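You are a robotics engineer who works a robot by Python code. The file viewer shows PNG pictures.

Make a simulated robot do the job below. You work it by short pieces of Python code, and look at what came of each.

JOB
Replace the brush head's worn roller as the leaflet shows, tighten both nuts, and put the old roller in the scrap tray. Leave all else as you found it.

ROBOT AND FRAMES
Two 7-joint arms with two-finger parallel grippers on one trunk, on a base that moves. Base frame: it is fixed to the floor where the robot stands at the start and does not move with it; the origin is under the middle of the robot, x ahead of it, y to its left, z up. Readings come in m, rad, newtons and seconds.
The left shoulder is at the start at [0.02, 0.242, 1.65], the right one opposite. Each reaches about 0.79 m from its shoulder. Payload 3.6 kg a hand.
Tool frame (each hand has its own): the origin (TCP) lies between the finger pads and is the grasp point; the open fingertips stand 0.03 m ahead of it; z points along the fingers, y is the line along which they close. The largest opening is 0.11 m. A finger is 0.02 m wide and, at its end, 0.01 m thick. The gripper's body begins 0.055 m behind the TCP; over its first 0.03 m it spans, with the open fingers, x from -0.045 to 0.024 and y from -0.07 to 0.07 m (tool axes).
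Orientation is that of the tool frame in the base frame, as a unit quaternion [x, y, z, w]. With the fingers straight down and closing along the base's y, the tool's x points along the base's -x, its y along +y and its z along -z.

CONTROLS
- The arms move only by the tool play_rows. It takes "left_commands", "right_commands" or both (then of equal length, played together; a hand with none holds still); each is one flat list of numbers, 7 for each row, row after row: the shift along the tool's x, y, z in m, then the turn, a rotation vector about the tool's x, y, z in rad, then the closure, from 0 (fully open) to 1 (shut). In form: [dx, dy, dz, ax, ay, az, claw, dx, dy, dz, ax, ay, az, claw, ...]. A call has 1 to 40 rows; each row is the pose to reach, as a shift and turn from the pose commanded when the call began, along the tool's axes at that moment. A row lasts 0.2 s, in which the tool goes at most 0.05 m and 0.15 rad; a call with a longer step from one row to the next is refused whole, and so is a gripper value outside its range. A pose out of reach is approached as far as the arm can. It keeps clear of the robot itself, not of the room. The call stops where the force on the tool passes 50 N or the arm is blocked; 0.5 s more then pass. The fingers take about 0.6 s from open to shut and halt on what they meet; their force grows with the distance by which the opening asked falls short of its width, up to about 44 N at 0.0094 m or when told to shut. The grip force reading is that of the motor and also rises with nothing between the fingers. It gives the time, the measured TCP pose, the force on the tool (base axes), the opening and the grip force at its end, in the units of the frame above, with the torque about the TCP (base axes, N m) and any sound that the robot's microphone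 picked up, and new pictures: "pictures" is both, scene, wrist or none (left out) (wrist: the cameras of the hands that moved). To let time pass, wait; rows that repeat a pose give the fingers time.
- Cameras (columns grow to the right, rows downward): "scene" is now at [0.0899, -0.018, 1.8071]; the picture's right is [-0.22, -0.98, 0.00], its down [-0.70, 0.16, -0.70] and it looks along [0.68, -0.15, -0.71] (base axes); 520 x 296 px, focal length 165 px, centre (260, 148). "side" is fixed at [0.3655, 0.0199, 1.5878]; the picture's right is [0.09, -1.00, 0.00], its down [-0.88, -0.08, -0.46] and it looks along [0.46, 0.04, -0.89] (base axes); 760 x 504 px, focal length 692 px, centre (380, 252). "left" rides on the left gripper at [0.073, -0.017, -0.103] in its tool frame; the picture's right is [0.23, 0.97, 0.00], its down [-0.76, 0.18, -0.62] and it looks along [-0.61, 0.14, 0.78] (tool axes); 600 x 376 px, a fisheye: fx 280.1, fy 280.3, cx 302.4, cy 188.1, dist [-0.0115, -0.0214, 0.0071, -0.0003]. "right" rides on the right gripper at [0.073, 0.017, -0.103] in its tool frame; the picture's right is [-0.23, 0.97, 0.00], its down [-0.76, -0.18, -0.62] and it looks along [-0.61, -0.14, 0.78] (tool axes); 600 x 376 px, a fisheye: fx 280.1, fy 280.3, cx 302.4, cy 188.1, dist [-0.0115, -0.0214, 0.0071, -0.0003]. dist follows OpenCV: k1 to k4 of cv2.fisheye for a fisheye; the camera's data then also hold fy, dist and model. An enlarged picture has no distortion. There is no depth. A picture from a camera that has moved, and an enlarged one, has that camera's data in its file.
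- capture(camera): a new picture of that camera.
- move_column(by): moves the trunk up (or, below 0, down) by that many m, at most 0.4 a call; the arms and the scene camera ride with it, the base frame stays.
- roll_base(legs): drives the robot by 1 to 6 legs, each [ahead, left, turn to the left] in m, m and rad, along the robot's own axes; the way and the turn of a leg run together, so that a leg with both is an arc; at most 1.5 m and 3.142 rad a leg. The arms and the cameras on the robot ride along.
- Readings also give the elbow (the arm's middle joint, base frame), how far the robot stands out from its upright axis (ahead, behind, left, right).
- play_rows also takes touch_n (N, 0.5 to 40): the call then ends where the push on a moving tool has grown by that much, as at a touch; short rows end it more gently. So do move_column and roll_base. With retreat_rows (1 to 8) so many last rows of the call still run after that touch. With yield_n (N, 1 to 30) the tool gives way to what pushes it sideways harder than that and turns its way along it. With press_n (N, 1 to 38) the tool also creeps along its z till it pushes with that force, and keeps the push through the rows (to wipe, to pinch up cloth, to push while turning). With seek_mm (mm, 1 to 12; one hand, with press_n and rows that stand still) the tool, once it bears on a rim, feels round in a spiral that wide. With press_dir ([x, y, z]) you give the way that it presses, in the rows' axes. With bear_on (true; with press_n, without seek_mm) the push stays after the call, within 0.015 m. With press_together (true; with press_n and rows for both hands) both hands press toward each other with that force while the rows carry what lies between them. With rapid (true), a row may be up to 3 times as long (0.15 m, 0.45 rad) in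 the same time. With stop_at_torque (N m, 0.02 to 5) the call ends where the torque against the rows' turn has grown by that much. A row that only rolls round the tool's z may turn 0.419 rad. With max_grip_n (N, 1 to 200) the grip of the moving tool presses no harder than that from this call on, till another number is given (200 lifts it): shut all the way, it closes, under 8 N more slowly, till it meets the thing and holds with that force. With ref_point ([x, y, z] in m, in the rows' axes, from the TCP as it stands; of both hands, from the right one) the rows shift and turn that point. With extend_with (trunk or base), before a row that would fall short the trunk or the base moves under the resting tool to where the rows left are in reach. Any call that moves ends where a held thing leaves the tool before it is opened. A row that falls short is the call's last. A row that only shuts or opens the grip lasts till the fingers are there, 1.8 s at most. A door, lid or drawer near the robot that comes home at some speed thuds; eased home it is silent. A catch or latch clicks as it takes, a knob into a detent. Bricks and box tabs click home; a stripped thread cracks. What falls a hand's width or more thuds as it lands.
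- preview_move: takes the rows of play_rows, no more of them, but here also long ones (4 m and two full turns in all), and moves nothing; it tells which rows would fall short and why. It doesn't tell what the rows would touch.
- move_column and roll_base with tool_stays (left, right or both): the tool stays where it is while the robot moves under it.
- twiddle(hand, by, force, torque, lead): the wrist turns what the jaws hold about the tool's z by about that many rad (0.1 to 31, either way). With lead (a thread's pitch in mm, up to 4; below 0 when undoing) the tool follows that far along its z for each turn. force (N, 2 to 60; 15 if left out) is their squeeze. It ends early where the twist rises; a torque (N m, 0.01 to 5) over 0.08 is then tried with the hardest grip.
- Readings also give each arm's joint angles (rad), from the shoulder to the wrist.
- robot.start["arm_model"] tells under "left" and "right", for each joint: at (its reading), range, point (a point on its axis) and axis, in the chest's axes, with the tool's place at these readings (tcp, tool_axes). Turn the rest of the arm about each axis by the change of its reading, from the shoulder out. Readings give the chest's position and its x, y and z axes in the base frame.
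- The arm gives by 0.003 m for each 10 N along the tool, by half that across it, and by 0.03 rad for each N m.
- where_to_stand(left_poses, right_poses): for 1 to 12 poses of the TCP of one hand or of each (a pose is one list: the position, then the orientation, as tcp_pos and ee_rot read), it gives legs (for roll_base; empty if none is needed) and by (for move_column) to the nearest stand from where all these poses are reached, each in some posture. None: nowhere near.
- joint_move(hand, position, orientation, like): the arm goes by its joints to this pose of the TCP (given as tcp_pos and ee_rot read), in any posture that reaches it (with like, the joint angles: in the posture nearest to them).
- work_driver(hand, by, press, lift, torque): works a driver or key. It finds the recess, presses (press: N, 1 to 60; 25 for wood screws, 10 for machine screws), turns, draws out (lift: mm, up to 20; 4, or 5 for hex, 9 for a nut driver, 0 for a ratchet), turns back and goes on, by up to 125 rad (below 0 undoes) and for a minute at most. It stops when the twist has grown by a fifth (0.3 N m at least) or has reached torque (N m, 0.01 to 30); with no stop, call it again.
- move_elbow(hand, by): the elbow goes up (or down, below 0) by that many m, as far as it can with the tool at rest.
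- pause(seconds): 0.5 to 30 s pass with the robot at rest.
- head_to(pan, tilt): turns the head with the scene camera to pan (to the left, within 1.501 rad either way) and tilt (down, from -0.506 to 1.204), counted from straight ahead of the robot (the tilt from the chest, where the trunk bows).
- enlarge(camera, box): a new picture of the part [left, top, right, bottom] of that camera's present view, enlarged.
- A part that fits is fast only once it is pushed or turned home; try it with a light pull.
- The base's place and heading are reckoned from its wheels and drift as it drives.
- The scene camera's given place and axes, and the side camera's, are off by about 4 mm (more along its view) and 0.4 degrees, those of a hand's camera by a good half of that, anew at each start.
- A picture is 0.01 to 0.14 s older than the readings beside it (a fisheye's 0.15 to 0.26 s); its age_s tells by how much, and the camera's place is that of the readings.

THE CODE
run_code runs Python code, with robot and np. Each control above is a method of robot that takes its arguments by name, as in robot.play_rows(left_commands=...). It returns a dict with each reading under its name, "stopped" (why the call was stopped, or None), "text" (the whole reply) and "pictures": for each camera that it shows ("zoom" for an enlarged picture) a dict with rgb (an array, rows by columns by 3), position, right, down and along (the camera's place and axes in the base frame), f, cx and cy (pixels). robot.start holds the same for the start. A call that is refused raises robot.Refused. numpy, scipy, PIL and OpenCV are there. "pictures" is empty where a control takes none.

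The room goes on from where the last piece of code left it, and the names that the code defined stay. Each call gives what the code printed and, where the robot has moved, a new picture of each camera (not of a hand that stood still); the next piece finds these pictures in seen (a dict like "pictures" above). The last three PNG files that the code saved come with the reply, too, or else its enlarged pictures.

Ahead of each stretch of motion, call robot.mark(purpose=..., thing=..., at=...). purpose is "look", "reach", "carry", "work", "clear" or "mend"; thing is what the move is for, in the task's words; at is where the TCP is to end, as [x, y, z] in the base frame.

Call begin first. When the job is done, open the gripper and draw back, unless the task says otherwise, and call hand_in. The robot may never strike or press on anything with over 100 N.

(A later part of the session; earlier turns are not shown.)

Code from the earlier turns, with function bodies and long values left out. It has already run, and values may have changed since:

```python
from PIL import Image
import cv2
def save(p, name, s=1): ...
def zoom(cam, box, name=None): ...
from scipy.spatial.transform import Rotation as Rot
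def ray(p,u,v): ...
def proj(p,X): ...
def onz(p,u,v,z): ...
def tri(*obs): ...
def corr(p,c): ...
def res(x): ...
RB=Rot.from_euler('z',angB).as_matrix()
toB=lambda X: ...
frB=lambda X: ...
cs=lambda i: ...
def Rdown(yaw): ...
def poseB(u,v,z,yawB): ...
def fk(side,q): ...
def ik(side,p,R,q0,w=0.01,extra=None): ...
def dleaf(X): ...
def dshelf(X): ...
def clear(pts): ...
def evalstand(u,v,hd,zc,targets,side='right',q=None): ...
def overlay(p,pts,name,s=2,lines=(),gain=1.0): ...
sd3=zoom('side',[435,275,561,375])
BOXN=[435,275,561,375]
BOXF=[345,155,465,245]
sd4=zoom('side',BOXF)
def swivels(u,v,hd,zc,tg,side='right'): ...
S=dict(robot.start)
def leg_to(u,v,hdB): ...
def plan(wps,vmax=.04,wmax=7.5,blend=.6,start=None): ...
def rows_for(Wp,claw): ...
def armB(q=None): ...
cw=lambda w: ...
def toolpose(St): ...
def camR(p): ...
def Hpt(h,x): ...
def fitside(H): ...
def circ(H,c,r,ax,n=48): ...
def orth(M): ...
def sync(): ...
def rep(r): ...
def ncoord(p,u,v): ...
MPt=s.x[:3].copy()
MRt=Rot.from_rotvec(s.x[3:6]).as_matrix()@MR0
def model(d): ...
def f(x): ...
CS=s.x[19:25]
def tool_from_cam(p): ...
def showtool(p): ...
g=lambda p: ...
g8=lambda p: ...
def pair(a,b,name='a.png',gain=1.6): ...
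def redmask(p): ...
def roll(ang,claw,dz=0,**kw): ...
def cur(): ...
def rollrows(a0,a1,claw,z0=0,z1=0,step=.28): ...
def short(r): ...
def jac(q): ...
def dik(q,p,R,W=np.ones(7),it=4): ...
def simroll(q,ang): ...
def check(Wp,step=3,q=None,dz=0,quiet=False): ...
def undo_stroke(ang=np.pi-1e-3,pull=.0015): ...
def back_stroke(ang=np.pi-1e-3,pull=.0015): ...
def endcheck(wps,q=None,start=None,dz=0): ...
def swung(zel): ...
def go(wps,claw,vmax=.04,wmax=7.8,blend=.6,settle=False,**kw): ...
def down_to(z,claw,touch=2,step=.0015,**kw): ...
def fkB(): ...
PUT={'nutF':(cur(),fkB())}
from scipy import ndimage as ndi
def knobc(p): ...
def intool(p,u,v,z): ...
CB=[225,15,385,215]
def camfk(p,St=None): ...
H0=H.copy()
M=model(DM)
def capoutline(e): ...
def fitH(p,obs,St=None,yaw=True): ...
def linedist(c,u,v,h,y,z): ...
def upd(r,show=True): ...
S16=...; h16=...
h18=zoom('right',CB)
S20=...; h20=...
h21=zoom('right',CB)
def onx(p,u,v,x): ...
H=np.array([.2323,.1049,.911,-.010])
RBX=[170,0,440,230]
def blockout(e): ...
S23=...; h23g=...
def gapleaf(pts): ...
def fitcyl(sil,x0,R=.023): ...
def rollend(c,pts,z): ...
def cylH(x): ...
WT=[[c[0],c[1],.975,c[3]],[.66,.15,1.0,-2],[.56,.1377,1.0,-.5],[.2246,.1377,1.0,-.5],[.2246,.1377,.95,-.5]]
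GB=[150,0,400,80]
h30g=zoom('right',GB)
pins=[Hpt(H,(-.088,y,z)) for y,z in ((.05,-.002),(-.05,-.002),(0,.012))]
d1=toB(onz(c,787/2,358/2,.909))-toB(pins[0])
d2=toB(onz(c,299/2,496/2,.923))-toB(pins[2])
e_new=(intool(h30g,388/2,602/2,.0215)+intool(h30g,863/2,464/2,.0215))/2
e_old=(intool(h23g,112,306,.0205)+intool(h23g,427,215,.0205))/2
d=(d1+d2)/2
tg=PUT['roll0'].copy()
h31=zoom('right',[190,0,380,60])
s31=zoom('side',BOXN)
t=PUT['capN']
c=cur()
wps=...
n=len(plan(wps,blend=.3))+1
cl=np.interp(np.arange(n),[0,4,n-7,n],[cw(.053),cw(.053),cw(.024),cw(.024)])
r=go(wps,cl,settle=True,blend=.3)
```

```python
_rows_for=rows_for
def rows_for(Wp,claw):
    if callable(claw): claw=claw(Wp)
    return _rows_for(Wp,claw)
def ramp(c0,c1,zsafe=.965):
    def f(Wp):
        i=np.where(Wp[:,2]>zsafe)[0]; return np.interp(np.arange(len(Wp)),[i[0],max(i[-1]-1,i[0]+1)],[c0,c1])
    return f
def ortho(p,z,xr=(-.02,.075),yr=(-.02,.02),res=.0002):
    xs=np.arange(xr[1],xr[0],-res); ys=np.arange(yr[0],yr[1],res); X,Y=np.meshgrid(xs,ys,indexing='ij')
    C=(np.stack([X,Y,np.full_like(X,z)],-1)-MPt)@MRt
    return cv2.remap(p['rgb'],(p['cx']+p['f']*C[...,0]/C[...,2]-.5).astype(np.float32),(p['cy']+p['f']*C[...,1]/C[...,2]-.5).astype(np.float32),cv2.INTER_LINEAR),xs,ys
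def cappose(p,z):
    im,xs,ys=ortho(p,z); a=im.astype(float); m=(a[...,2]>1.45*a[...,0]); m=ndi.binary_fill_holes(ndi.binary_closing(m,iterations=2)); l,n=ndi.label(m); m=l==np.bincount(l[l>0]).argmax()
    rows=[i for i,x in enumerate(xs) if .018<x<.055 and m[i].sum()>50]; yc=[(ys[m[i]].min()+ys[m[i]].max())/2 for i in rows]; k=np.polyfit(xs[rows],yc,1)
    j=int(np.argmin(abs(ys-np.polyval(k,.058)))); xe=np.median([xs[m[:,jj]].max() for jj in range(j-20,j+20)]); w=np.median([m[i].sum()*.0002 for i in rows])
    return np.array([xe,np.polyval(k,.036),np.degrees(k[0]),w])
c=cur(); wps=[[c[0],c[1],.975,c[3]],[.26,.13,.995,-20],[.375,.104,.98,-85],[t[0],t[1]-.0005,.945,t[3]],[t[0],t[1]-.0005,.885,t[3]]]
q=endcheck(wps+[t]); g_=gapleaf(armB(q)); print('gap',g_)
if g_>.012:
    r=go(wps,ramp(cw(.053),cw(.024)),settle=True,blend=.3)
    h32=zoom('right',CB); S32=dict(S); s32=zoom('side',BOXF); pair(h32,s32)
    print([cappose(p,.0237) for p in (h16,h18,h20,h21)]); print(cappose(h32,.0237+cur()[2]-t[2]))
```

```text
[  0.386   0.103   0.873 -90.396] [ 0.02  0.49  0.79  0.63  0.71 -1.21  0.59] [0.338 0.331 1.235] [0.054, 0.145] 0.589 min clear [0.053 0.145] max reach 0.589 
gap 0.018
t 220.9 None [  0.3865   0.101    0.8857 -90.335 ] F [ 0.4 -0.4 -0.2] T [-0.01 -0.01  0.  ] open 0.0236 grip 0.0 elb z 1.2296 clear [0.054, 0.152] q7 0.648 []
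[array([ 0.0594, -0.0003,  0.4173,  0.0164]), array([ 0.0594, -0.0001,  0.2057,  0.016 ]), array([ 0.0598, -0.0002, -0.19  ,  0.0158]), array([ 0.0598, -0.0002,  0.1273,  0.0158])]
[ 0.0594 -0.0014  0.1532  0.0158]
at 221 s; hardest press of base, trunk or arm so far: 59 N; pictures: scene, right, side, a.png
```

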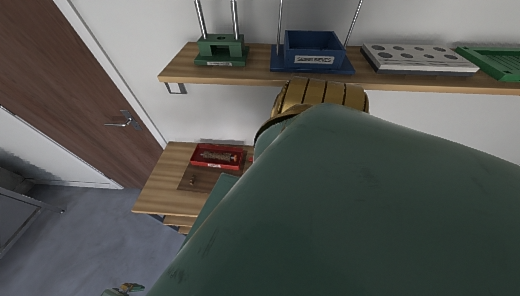

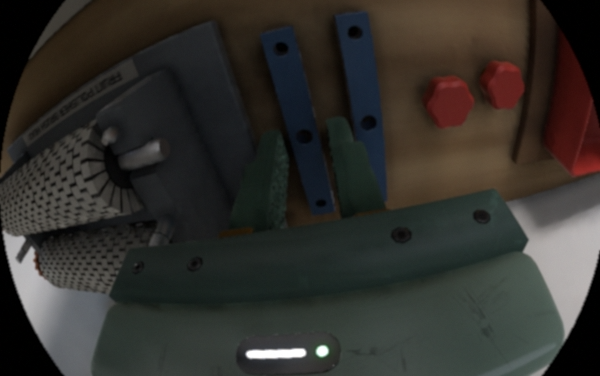

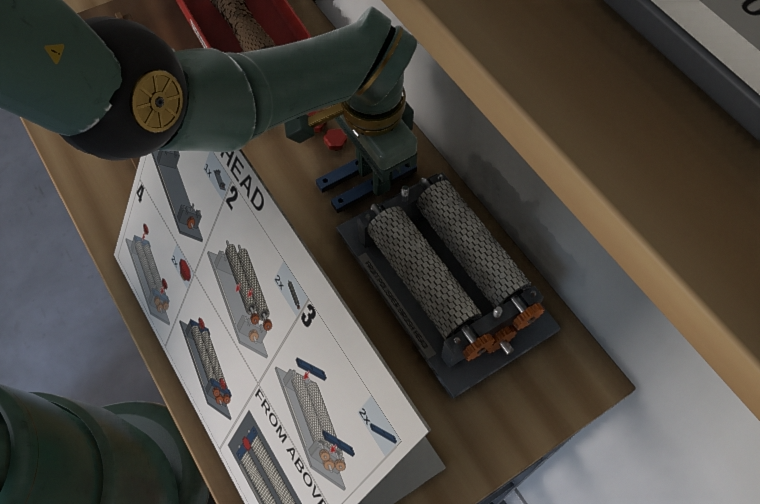

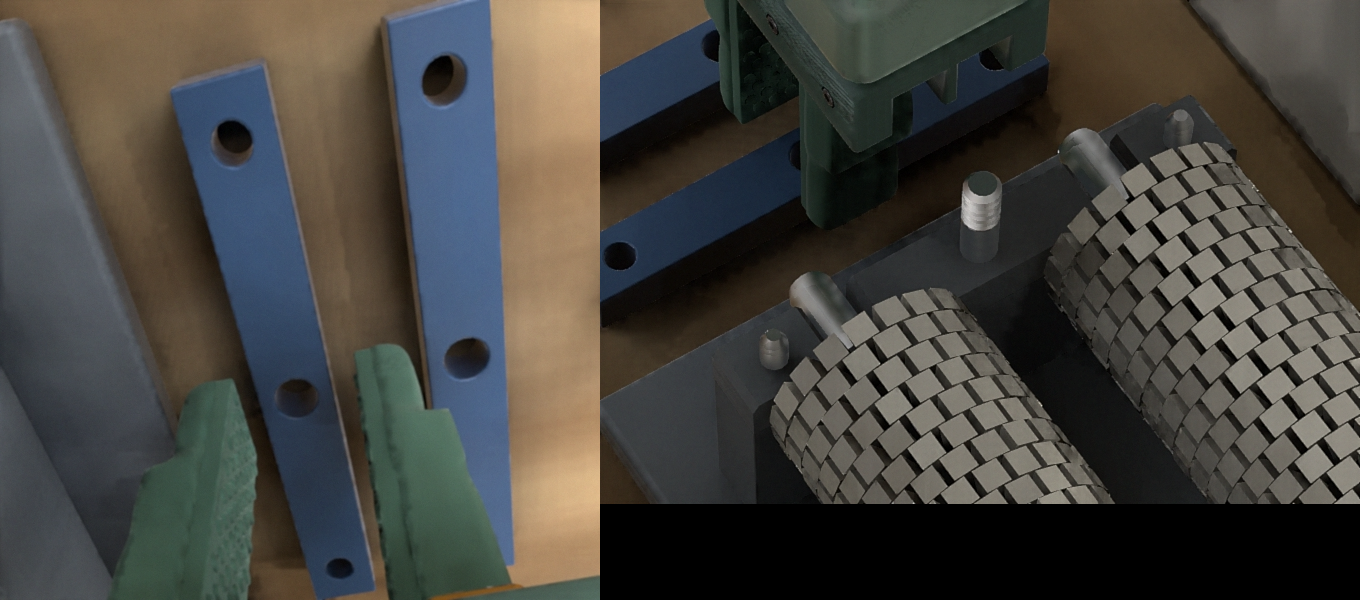

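```python
def rel(dx,dy,dz,dyaw=0):
    c=cur(); X=toB(np.array(S['right_tcp_pos'])+Rot.from_quat(S['right_ee_rot']).apply([dx,dy,dz])); return [*X,c[3]+dyaw]
r=go([rel(-.0004,-.0012,.012)],cw(.024),vmax=.008)
r=short(robot.play_rows(right_commands=[0,0,0,0,0,0,1],max_grip_n=30))
t=PUT['capN0'].copy(); t[1]-=.0015; t[3]=-90.6
robot.mark(purpose='carry',thing='gear-side bearing cap',at=frB(t[:3]).tolist())
c=cur(); r=go([[c[0],c[1],.96,c[3]],[.365,c[1],.992,c[3]],[.16,t[1],.992,t[3]],[t[0],t[1],.98,t[3]],[t[0],t[1],.964,t[3]]],1,vmax=.035,blend=.3,settle=True)
h33=zoom('right',CB); S33=dict(S); s33=zoom('side',BOXN); print(cappose(h33,.0237),S['chest position'])
ptsN=[Hpt(H,M[k]) for k in ('pNf','foNf','fiNf')]
overlay(camfk(h33),ptsN,'x.png',s=1,gain=1.6); overlay(camfk(h20,S20),ptsN,'y.png',s=1,gain=1.6)
save(np.hstack([np.array(Image.open('x.png')),np.array(Image.open('y.png'))]),'a.png'); overlay(s33,[],'b.png',s=1,gain=1.8)
```

```text
t 222.1 None [  0.3858   0.1016   0.8737 -90.3006] F [-0.4 -0.5 -1.2] T [-0.02 -0.01  0.  ] open 0.0236 grip 0.1 elb z 1.2328 clear [0.055, 0.144] q7 0.585 []
t 222.6 None [  0.3857   0.1017   0.8737 -90.243 ] F [ 0.9 -0.2 -0.4] T [-0.02 -0.03  0.01] open 0.0152 grip 19.4 elb z 1.2328 clear [0.055, 0.144] q7 0.585 []
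t 225.6 None [  0.1449   0.1045   0.9641 -90.7023] F [-0.2  0.1 -0.4] T [ 0.01 -0.01  0.01] open 0.015 grip 25.9 elb z 1.2613 clear [0.097, 0.159] q7 0.305 []
[ 0.0604 -0.      0.004   0.0158] [0.4697, 0.5834, 1.5008]
at 226 s; hardest press of base, trunk or arm so far: 59 N; pictures: scene, right, side, y.png, a.png, b.png
```

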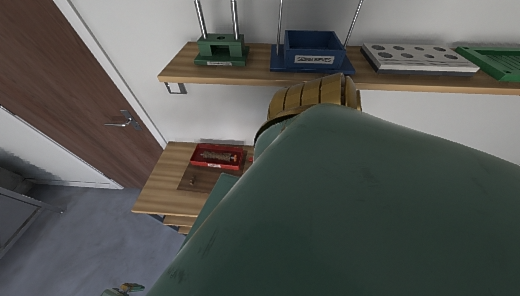

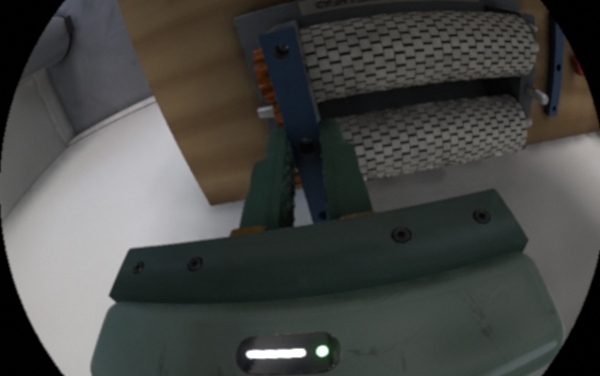

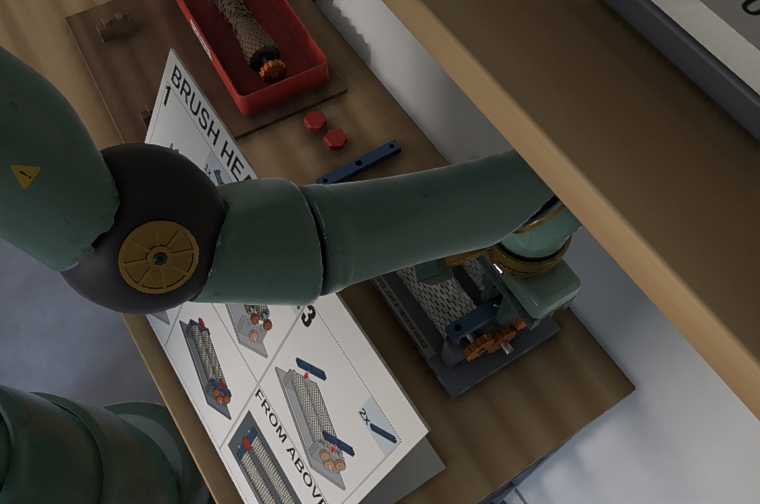

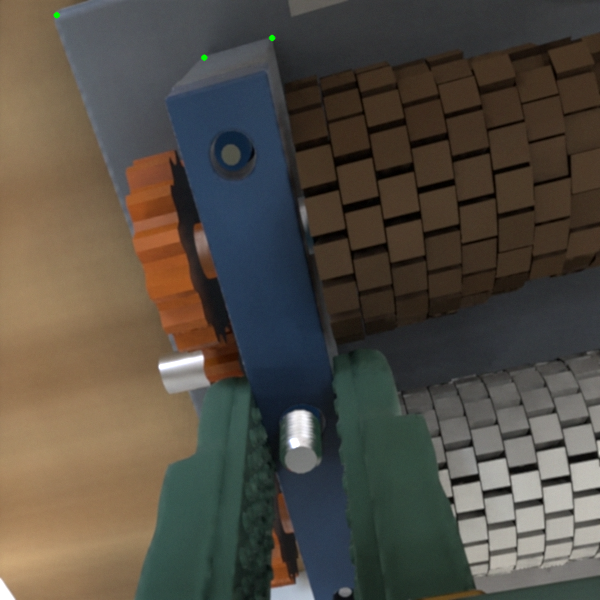

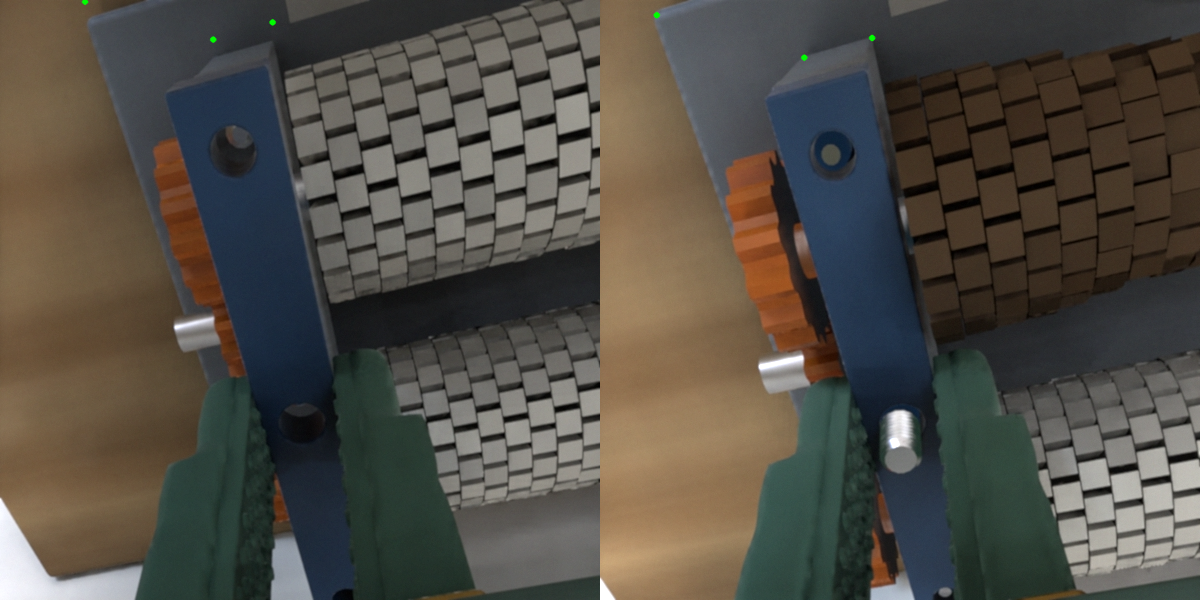

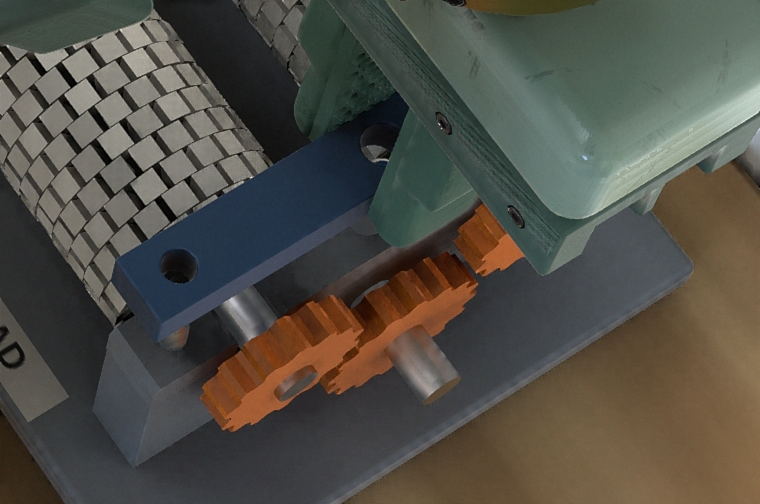

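```python
def sideoff(s,pts,ref,dz):
    return [toB(onz(corr(s,CS),u,v,H0[2]+dz))-toB(onz(corr(ref[0],CS),a,b,H0[2])) for (u,v),(a,b) in zip(pts,ref[1])]
cN=proj(corr(sd3,CS),Hpt(H0,(-.088,0,0))); print(cN)
for dz in (.028,.030,.032): print(dz,sideoff(s33,[(179,266),(381,144)],(sd3,[(178,317),cN]),dz))
c=camfk(h33)
for (u,v),X in zip([(88,22),(213,60),(273,42)],ptsN): print(toB(onz(c,u,v,X[2]))-toB(X))
print(RB.T@Rot.from_quat(S['right_ee_rot']).apply([0,0,1]),toB(S['raw']),RB.T@tool_from_cam(h33)[1][:,2],toB(tool_from_cam(h33)[0]))
print(RB.T@Rot.from_quat(S20['right_ee_rot']).apply([0,0,1]),toB(S20['raw']),RB.T@tool_from_cam(h20)[1][:,2],toB(tool_from_cam(h20)[0]))
print(S['chest axes'],S20['chest axes'],S['robot x, y, heading'],S20['robot x, y, heading'])
```

```text
[374.7451 196.3573]
0.028 [array([0.0015, 0.0021, 0.028 ]), array([0.0013, 0.0027, 0.028 ])]
0.03 [array([0.001 , 0.0027, 0.03  ]), array([0.0008, 0.0034, 0.03  ])]
0.032 [array([0.0004, 0.0034, 0.032 ]), array([0.0003, 0.0042, 0.032 ])]
[-0.001  -0.0039  0.    ]
[-0.0014 -0.0041  0.    ]
[-0.0009 -0.0039  0.    ]
[-0.0015  0.0022 -1.    ] [0.1465 0.1074 0.9625] [-0.0025  0.0089 -1.    ] [0.1474 0.1067 0.9627]
[-0.0026 -0.0042 -1.    ] [0.1465 0.1059 0.936 ] [-0.003  -0.0009 -1.    ] [0.1475 0.1074 0.936 ]
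[[0.9191, 0.394, -0.0058], [-0.394, 0.9191, 0.0003], [0.0055, 0.002, 1.0]] [[0.9191, 0.3939, -0.0058], [-0.3939, 0.9191, 0.0004], [0.0055, 0.0019, 1.0]] [0.4668, 0.5807, 0.402] [0.4668, 0.5807, 0.402]
at 226 s; hardest press of base, trunk or arm so far: 59 N; pictures: none, as the robot has not moved
```

```python
c=cur(); t=c+[-.001,-.0032,0,.1]
r=go([[t[0],t[1],.9615,t[3]],[t[0],t[1],.932,t[3]]],1,vmax=.003,blend=.2,touch_n=5)
h34=zoom('right',CB); s34=zoom('side',BOXN); pair(h34,s34)
```

```text
t 227.9 stopped in row 9 (right hand): the force on the tool changed by as much as was asked; the commanded pose now lies on the row's line, as far along as the tool got [  0.1461   0.1037   0.9451 -90.8156] F [0.8 0.2 1. ] T [-0.01 -0.02 -0.01] open 0.015 grip 25.8 elb z 1.2615 clear [0.091, 0.151] q7 0.234 []
at 228 s; hardest press of base, trunk or arm so far: 59 N; pictures: scene, right, side, a.png
```

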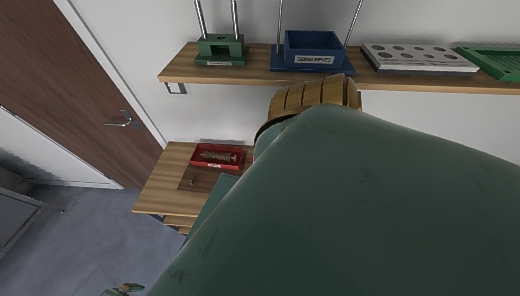

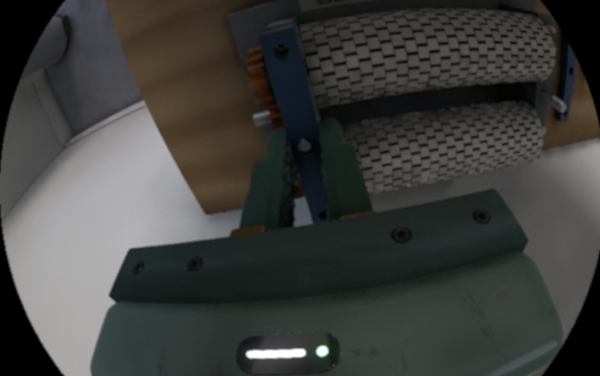

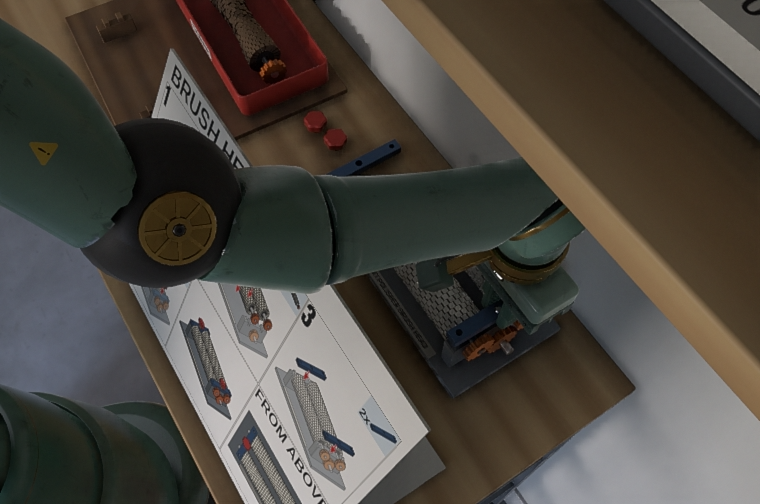

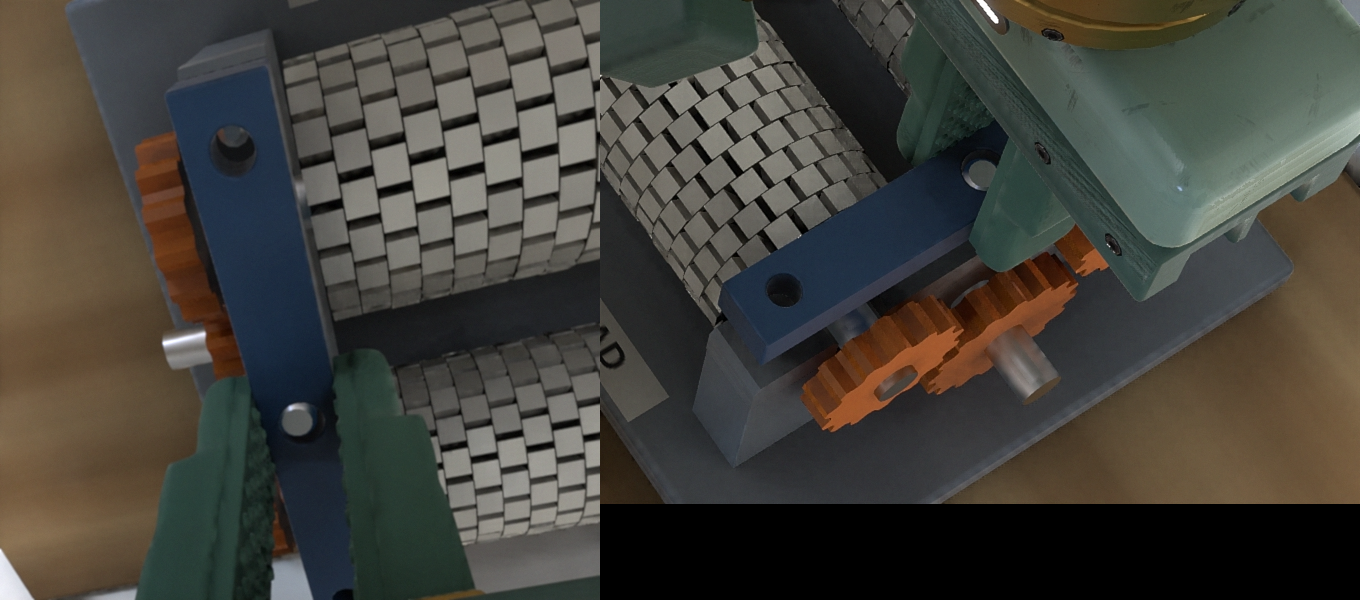

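```python
for dz in (.009,.0105,.012): print(dz,sideoff(s34,[(184,290),(381,168)],(sd3,[(178,317),cN]),dz))
c=camfk(h34)
for (u,v),X in zip([(69,2),(206,47),(271,28)],ptsN): print(toB(onz(c,u,v,X[2]))-toB(X))
print(cappose(h34,.0237),intool(h34,297,419,.0225),intool(h34,303,423,.0237),intool(h34,234,150,.0237),intool(h34,234,135,.035))
a=zoom('right',[255,25,315,85]); b=zoom('right',[280,125,350,225]); save(np.clip(np.hstack([a['rgb'],b['rgb']])*2.,0,255).astype(np.uint8),'a.png')
```

```text
0.009 [array([ 0.0018, -0.0017,  0.009 ]), array([ 0.0021, -0.0015,  0.009 ])]
0.0105 [array([ 0.0014, -0.0012,  0.0105]), array([ 0.0017, -0.0009,  0.0105])]
0.012 [array([ 0.001 , -0.0007,  0.012 ]), array([ 0.0013, -0.0003,  0.012 ])]
[ 0.0022 -0.0001  0.    ]
[ 0.0012 -0.0006  0.    ]
[ 0.0013 -0.0006  0.    ]
[ 0.0604 -0.0001  0.0149  0.016 ] [ 0.0016 -0.0008  0.0225] [-0.0002  0.      0.0237] [0.0507 0.0001 0.0237] [ 0.051  -0.0005  0.035 ]
at 228 s; hardest press of base, trunk or arm so far: 59 N; pictures: a.png
```

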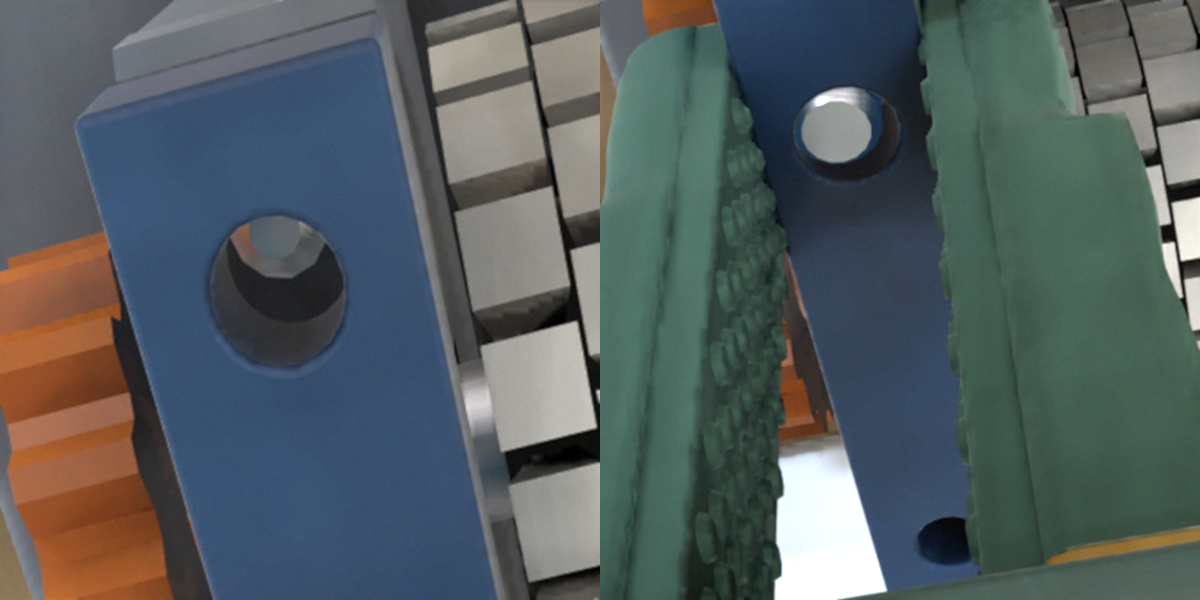

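```python
c=cur(); t=c+[-.0008,.0008,0,0]
r=go([[t[0],t[1],c[2]-.001,t[3]],[t[0],t[1],.930,t[3]]],1,vmax=.002,blend=.2,touch_n=8)
h35=zoom('right',CB); s35=zoom('side',BOXN); pair(h35,s35)
```

```text
t 229.4 stopped in row 5 (right hand): the force on the tool changed by as much as was asked; the commanded pose now lies on the row's line, as far along as the tool got [  0.145    0.1026   0.946  -90.7421] F [-0.1  1.1  1.1] T [0.   0.04 0.03] open 0.015 grip 26.0 elb z 1.2628 clear [0.091, 0.151] q7 0.22 []
at 229 s; hardest press of base, trunk or arm so far: 59 N; pictures: scene, side, a.png
```

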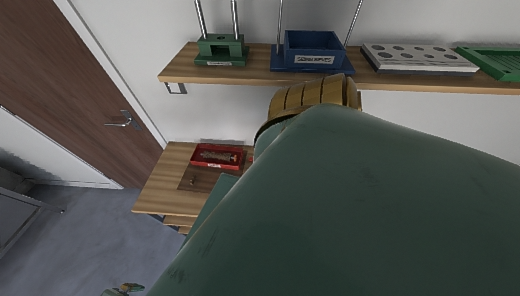

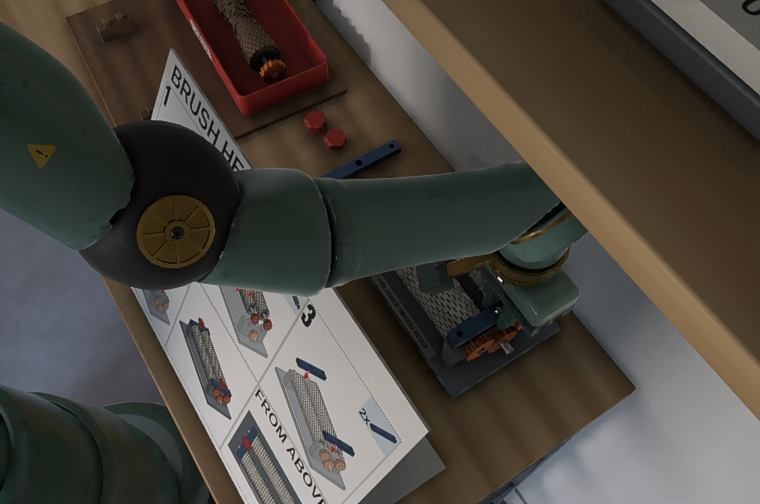

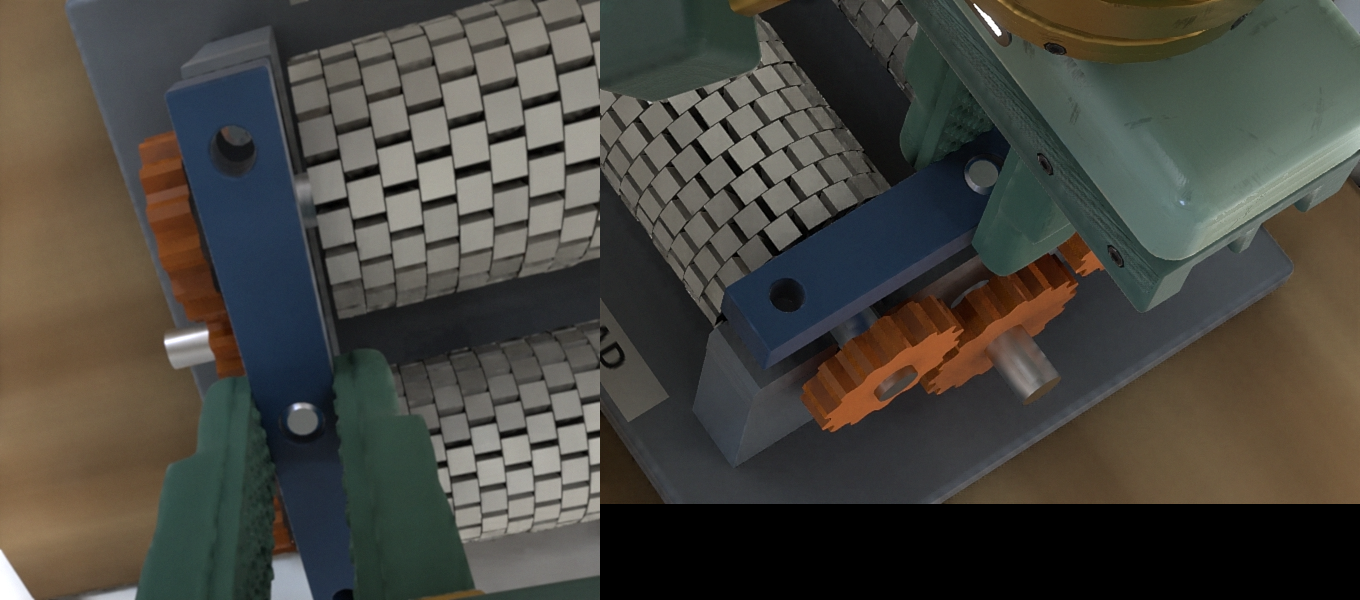

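```python
print(sideoff(s35,[(187,295),(384,173)],(sd3,[(178,317),cN]),.0105))
r=short(robot.play_rows(right_commands=[.0007,0,-.0007,0,0,0,1, .0014,0,-.0008,0,0,0,1, .0015,0,-.0007,0,0,0,1]))
h36=zoom('right',CB); s36=zoom('side',BOXN); pair(h36,s36)
```

```text
[array([ 0.0002, -0.0011,  0.0105]), array([ 0.0005, -0.0008,  0.0105])]
t 230.1 None [  0.1439   0.1054   0.9455 -90.8203] F [-0.8 -0.5 -0.9] T [-0.   -0.02  0.01] open 0.015 grip 25.7 elb z 1.2628 clear [0.089, 0.154] q7 0.227 []
at 230 s; hardest press of base, trunk or arm so far: 59 N; pictures: scene, side, a.png
```

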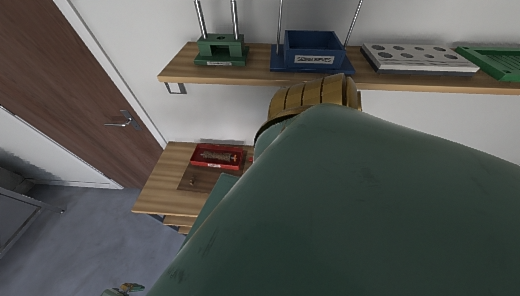

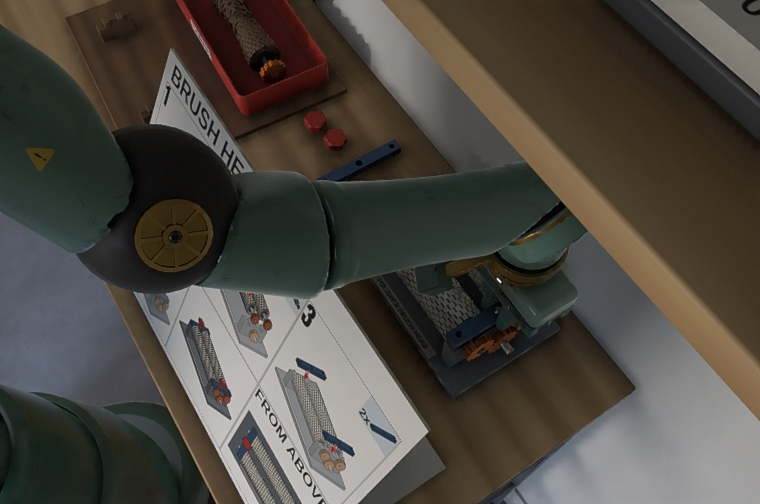

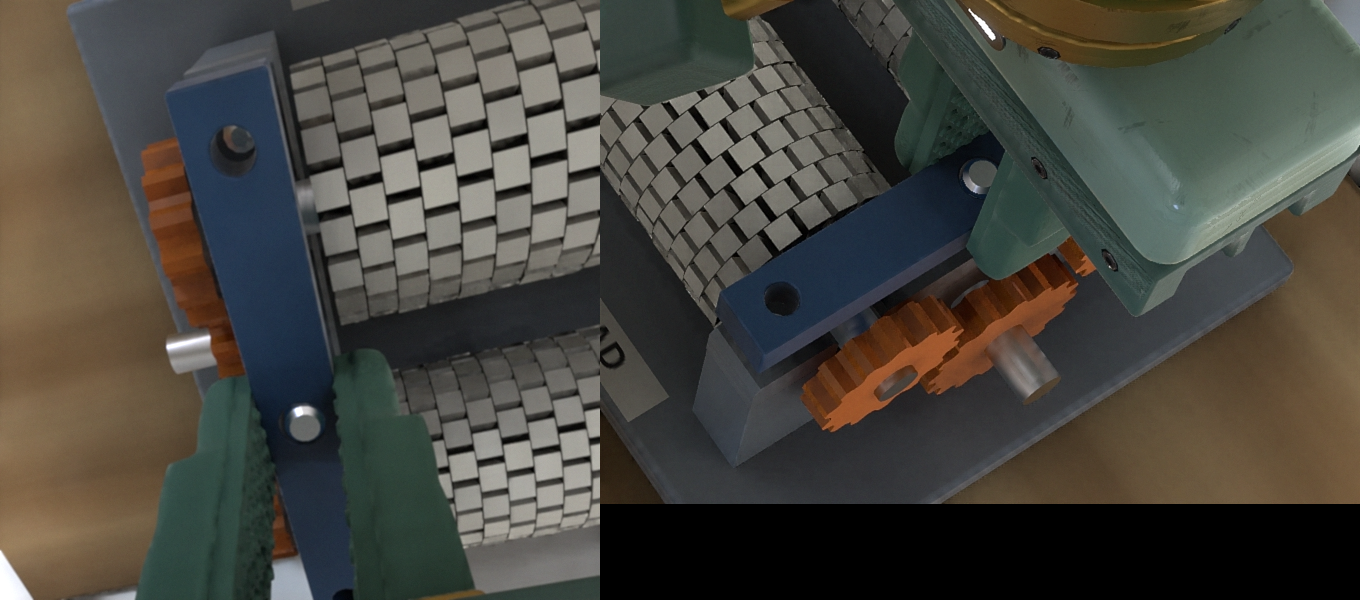

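```python
rows=[]
for z in np.arange(.0015,.0152,.0015): rows+=[0,.0003,float(z),0,0,0,1]
r=short(robot.play_rows(right_commands=rows,touch_n=8))
h37=zoom('right',CB); s37=zoom('side',BOXN); pair(h37,s37)
```

```text
t 232.9 stopped in row 10 (right hand): the force on the tool changed by as much as was asked; the commanded pose now lies on the row's line, as far along as the tool got [  0.144    0.1048   0.934  -90.7978] F [-0.1 -0.3  1.1] T [ 0.01  0.03 -0.05] open 0.015 grip 25.5 elb z 1.2623 clear [0.087, 0.146] q7 0.171 []
at 233 s; hardest press of base, trunk or arm so far: 59 N; pictures: scene, right, side, a.png
```

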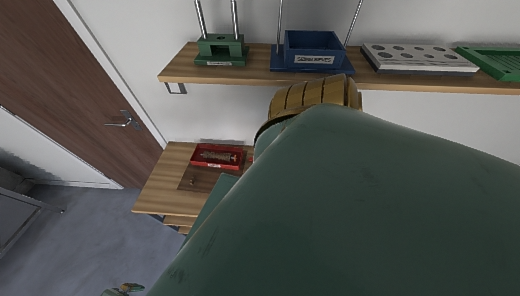

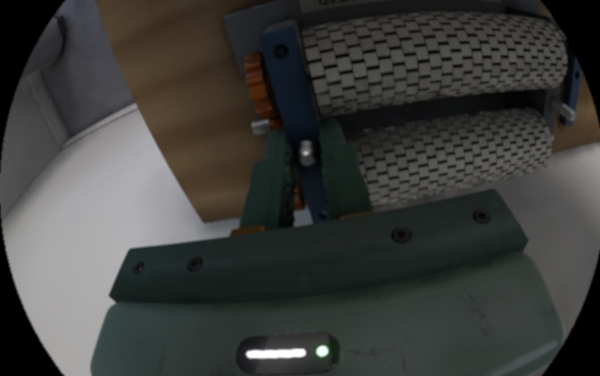

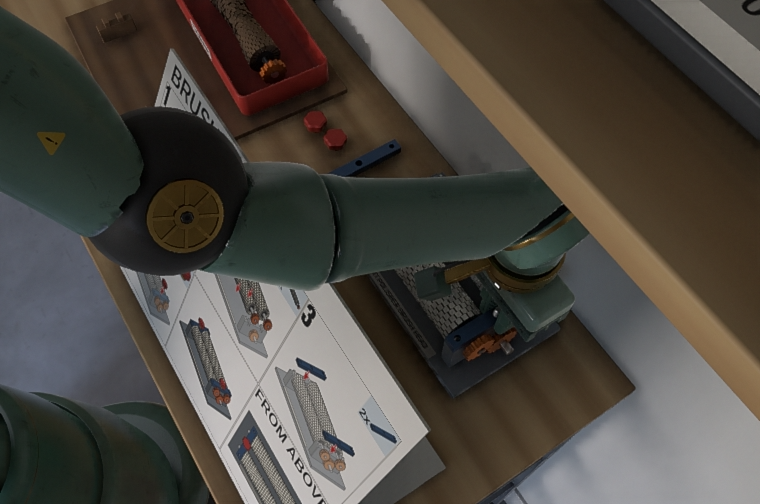

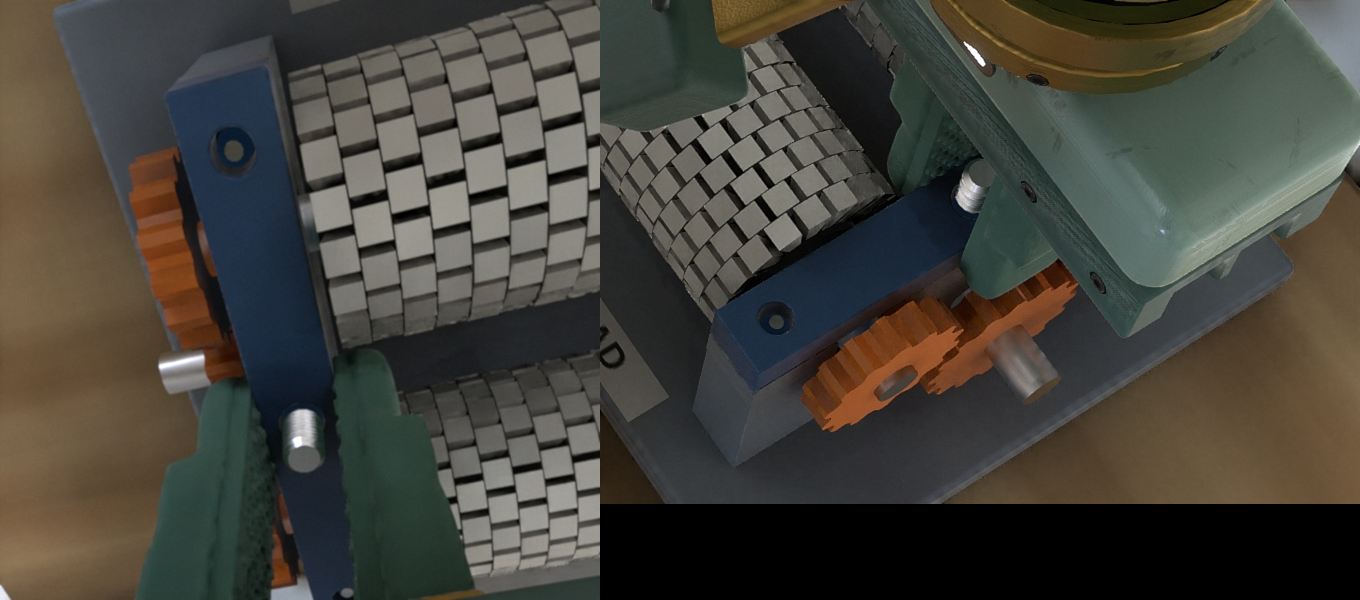

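```python
PUT['capN1']=cur()
robot.mark(purpose='clear',thing='gear-side bearing cap',at=frB([.144,.105,.975]).tolist())
r=short(robot.play_rows(right_commands=[0,0,0,0,0,0,cw(.024)]))
t=PUT['capF'].copy(); t[1]-=.0015; robot.mark(purpose='reach',thing='far bearing cap',at=frB(t[:3]).tolist())
c=cur(); wps=[[c[0],c[1],.972,c[3]],[.18,c[1],.985,c[3]],[.39,t[1],.985,t[3]],[t[0],t[1],.94,t[3]],[t[0],t[1],.885,t[3]]]
q=endcheck(wps+[t]); print('gap',gapleaf(armB(q))); assert gapleaf(armB(q))>.012
r=go(wps,cw(.024),settle=True,blend=.4)
h38=zoom('right',CB); cp=cappose(h38,.0237+cur()[2]-.873); print(cp)
assert abs(cp[0]-.0596)<.004 and abs(cp[1])<.003 and abs(cp[2])<1.5
r=go([rel(cp[0]-.0594,cp[1]+.0002,cur()[2]-.8737)],cw(.024),vmax=.008)
r=short(robot.play_rows(right_commands=[0,0,0,0,0,0,1],max_grip_n=30))
t=PUT['capF0'].copy(); t[0]-=.0006; t[1]-=.001; t[3]=-90.6
robot.mark(purpose='carry',thing='far bearing cap',at=frB(t[:3]).tolist())
c=cur(); r=go([[c[0],c[1],.955,c[3]],[.39,c[1],.988,c[3]],[.335,t[1],.988,t[3]],[t[0],t[1],.978,t[3]],[t[0],t[1],.962,t[3]]],1,vmax=.03,blend=.3,settle=True)
h39=zoom('right',CB); S39=dict(S); s39=zoom('side',BOXF); print(cappose(h39,.0237))
ptsF=[Hpt(H,M[k]) for k in ('foFf','fiFf')]
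def ov(p,pts):
    overlay(p,pts,'/tmp/x.jpg',s=1,gain=1.6); return np.array(Image.open('/tmp/x.jpg'))
save(np.hstack([ov(camfk(h39),ptsF),ov(camfk(h16,S16),ptsF)]),'a.png'); overlay(s39,[],'b.png',s=1,gain=1.8)
```

```text
t 233.5 None [  0.1445   0.1053   0.9337 -90.7963] F [-0.1 -0.2  0.4] T [ 0.02  0.03 -0.01] open 0.0243 grip 0.1 elb z 1.2637 clear [0.086, 0.147] q7 0.175 []
[  0.422   0.103   0.872 -90.463] [ 0.1   0.49  0.73  0.58  0.67 -1.19  0.65] [0.361 0.326 1.237] [0.056, 0.142] 0.592 min clear [0.054 0.142] max reach 0.592 
gap 0.02
t 236.3 None [  0.4225   0.1038   0.8849 -90.2776] F [-0.2 -0.2  0.2] T [ 0.06 -0.02  0.02] open 0.0243 grip 0.0 elb z 1.2301 clear [0.054, 0.151] q7 0.709 []
[0.0596 0.0003 0.3783 0.0154]
t 237.4 None [  0.4225   0.1033   0.8736 -90.3243] F [-0.2  0.4 -0.3] T [-0.03  0.02  0.  ] open 0.0243 grip 0.0 elb z 1.2336 clear [0.054, 0.145] q7 0.663 []
t 238.4 None [  0.4229   0.1042   0.8729 -90.2914] F [ 0.4 -0.2 -0.2] T [0.02 0.01 0.  ] open 0.0151 grip 26.8 elb z 1.2336 clear [0.054, 0.144] q7 0.663 []
t 240.7 None [  0.3198   0.1024   0.9624 -90.654 ] F [ 0.1 -0.3 -0.4] T [0.   0.   0.02] open 0.0151 grip 26.4 elb z 1.2264 clear [0.075, 0.178] q7 0.754 []
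[ 0.0598 -0.      0.3032  0.0158]
at 241 s; hardest press of base, trunk or arm so far: 59 N; pictures: scene, right, side, a.png, b.png
```

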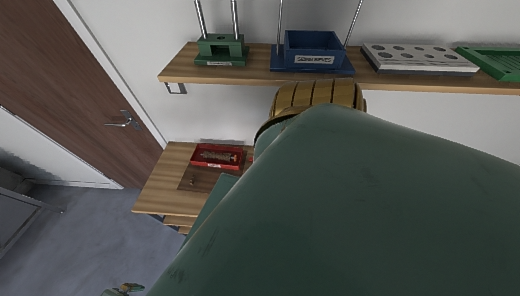

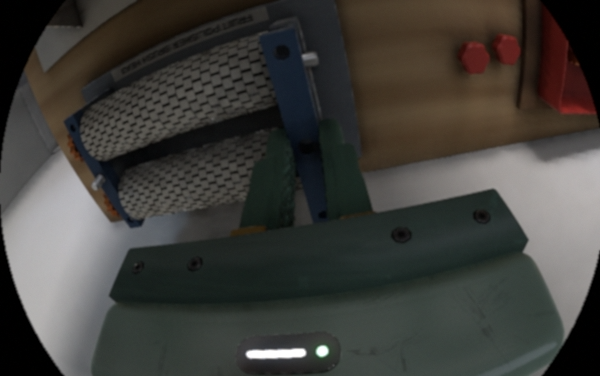

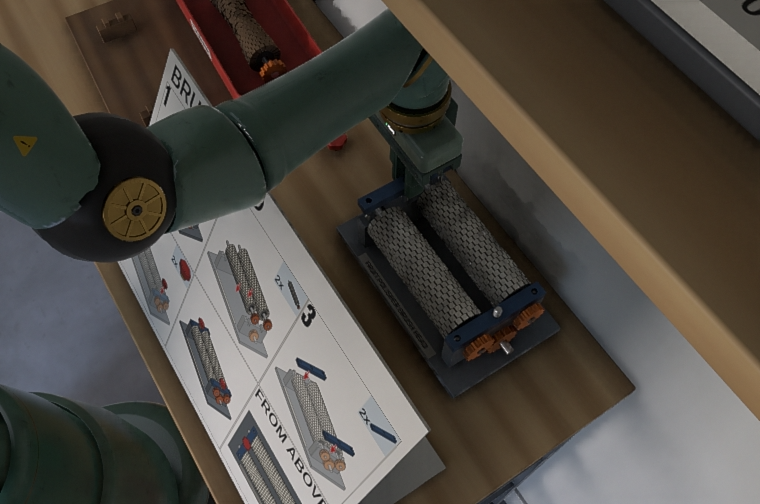

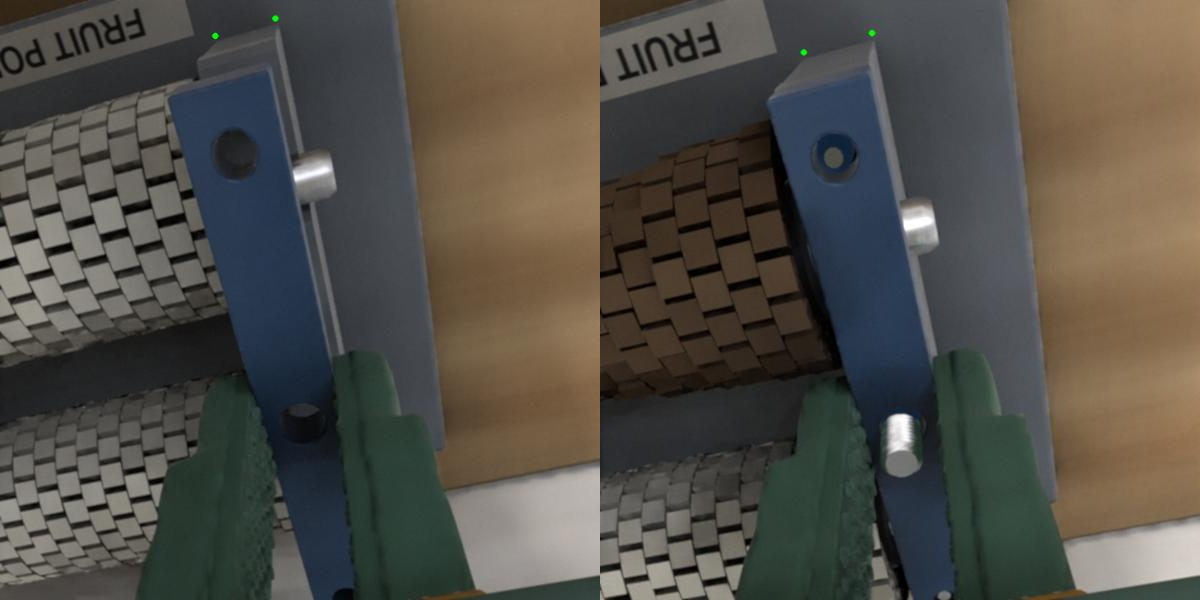

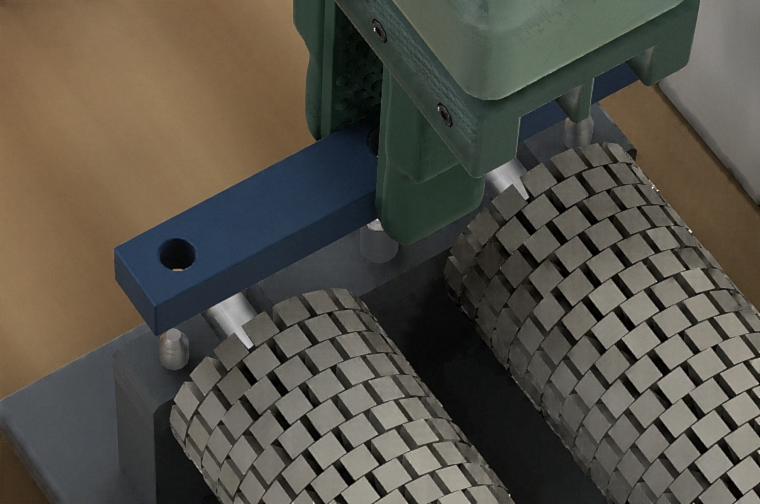

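```python
so=sideoff(s39,[(177,254)],(sd4,[(173.5,327.5)]),.0285)[0]; print('side',so)
a=np.mean([toB(onz(camfk(h39),u,v,X[2])) for (u,v),X in zip([(279,27),(216,44)],ptsF)],0); b=np.mean([toB(onz(camfk(h16,S16),u,v,X[2])) for (u,v),X in zip([(272,41),(205,60)],ptsF)],0)
tip=lambda St: toB(np.array(St['right_tcp_pos'])+Rot.from_quat(St['right_ee_rot']).apply([0,0,.03]))
ho=(tip(S)-a)-(tip(S16)-b)+[.0002,.0004,0]; print('hand',ho)
o=(so+ho)/2; assert np.linalg.norm(o[:2])<.003
c=cur(); t=c-[o[0],o[1],0,0]
r=go([[t[0],t[1],.960,t[3]],[t[0],t[1],.930,t[3]]],1,vmax=.0025,blend=.2,touch_n=7)
h40=zoom('right',CB); s40=zoom('side',BOXF); pair(h40,s40)
```

```text
side [-0.0009 -0.0007  0.0285]
hand [-0.001  -0.0003  0.0275]
t 244.4 stopped in row 16 (right hand): the force on the tool changed by as much as was asked; the commanded pose now lies on the row's line, as far along as the tool got [  0.3206   0.1027   0.9346 -90.6622] F [0.2 0.9 1.2] T [-0.09  0.   -0.01] open 0.0151 grip 26.3 elb z 1.2227 clear [0.064, 0.174] q7 0.681 []
at 244 s; hardest press of base, trunk or arm so far: 59 N; pictures: scene, right, side, a.png
```

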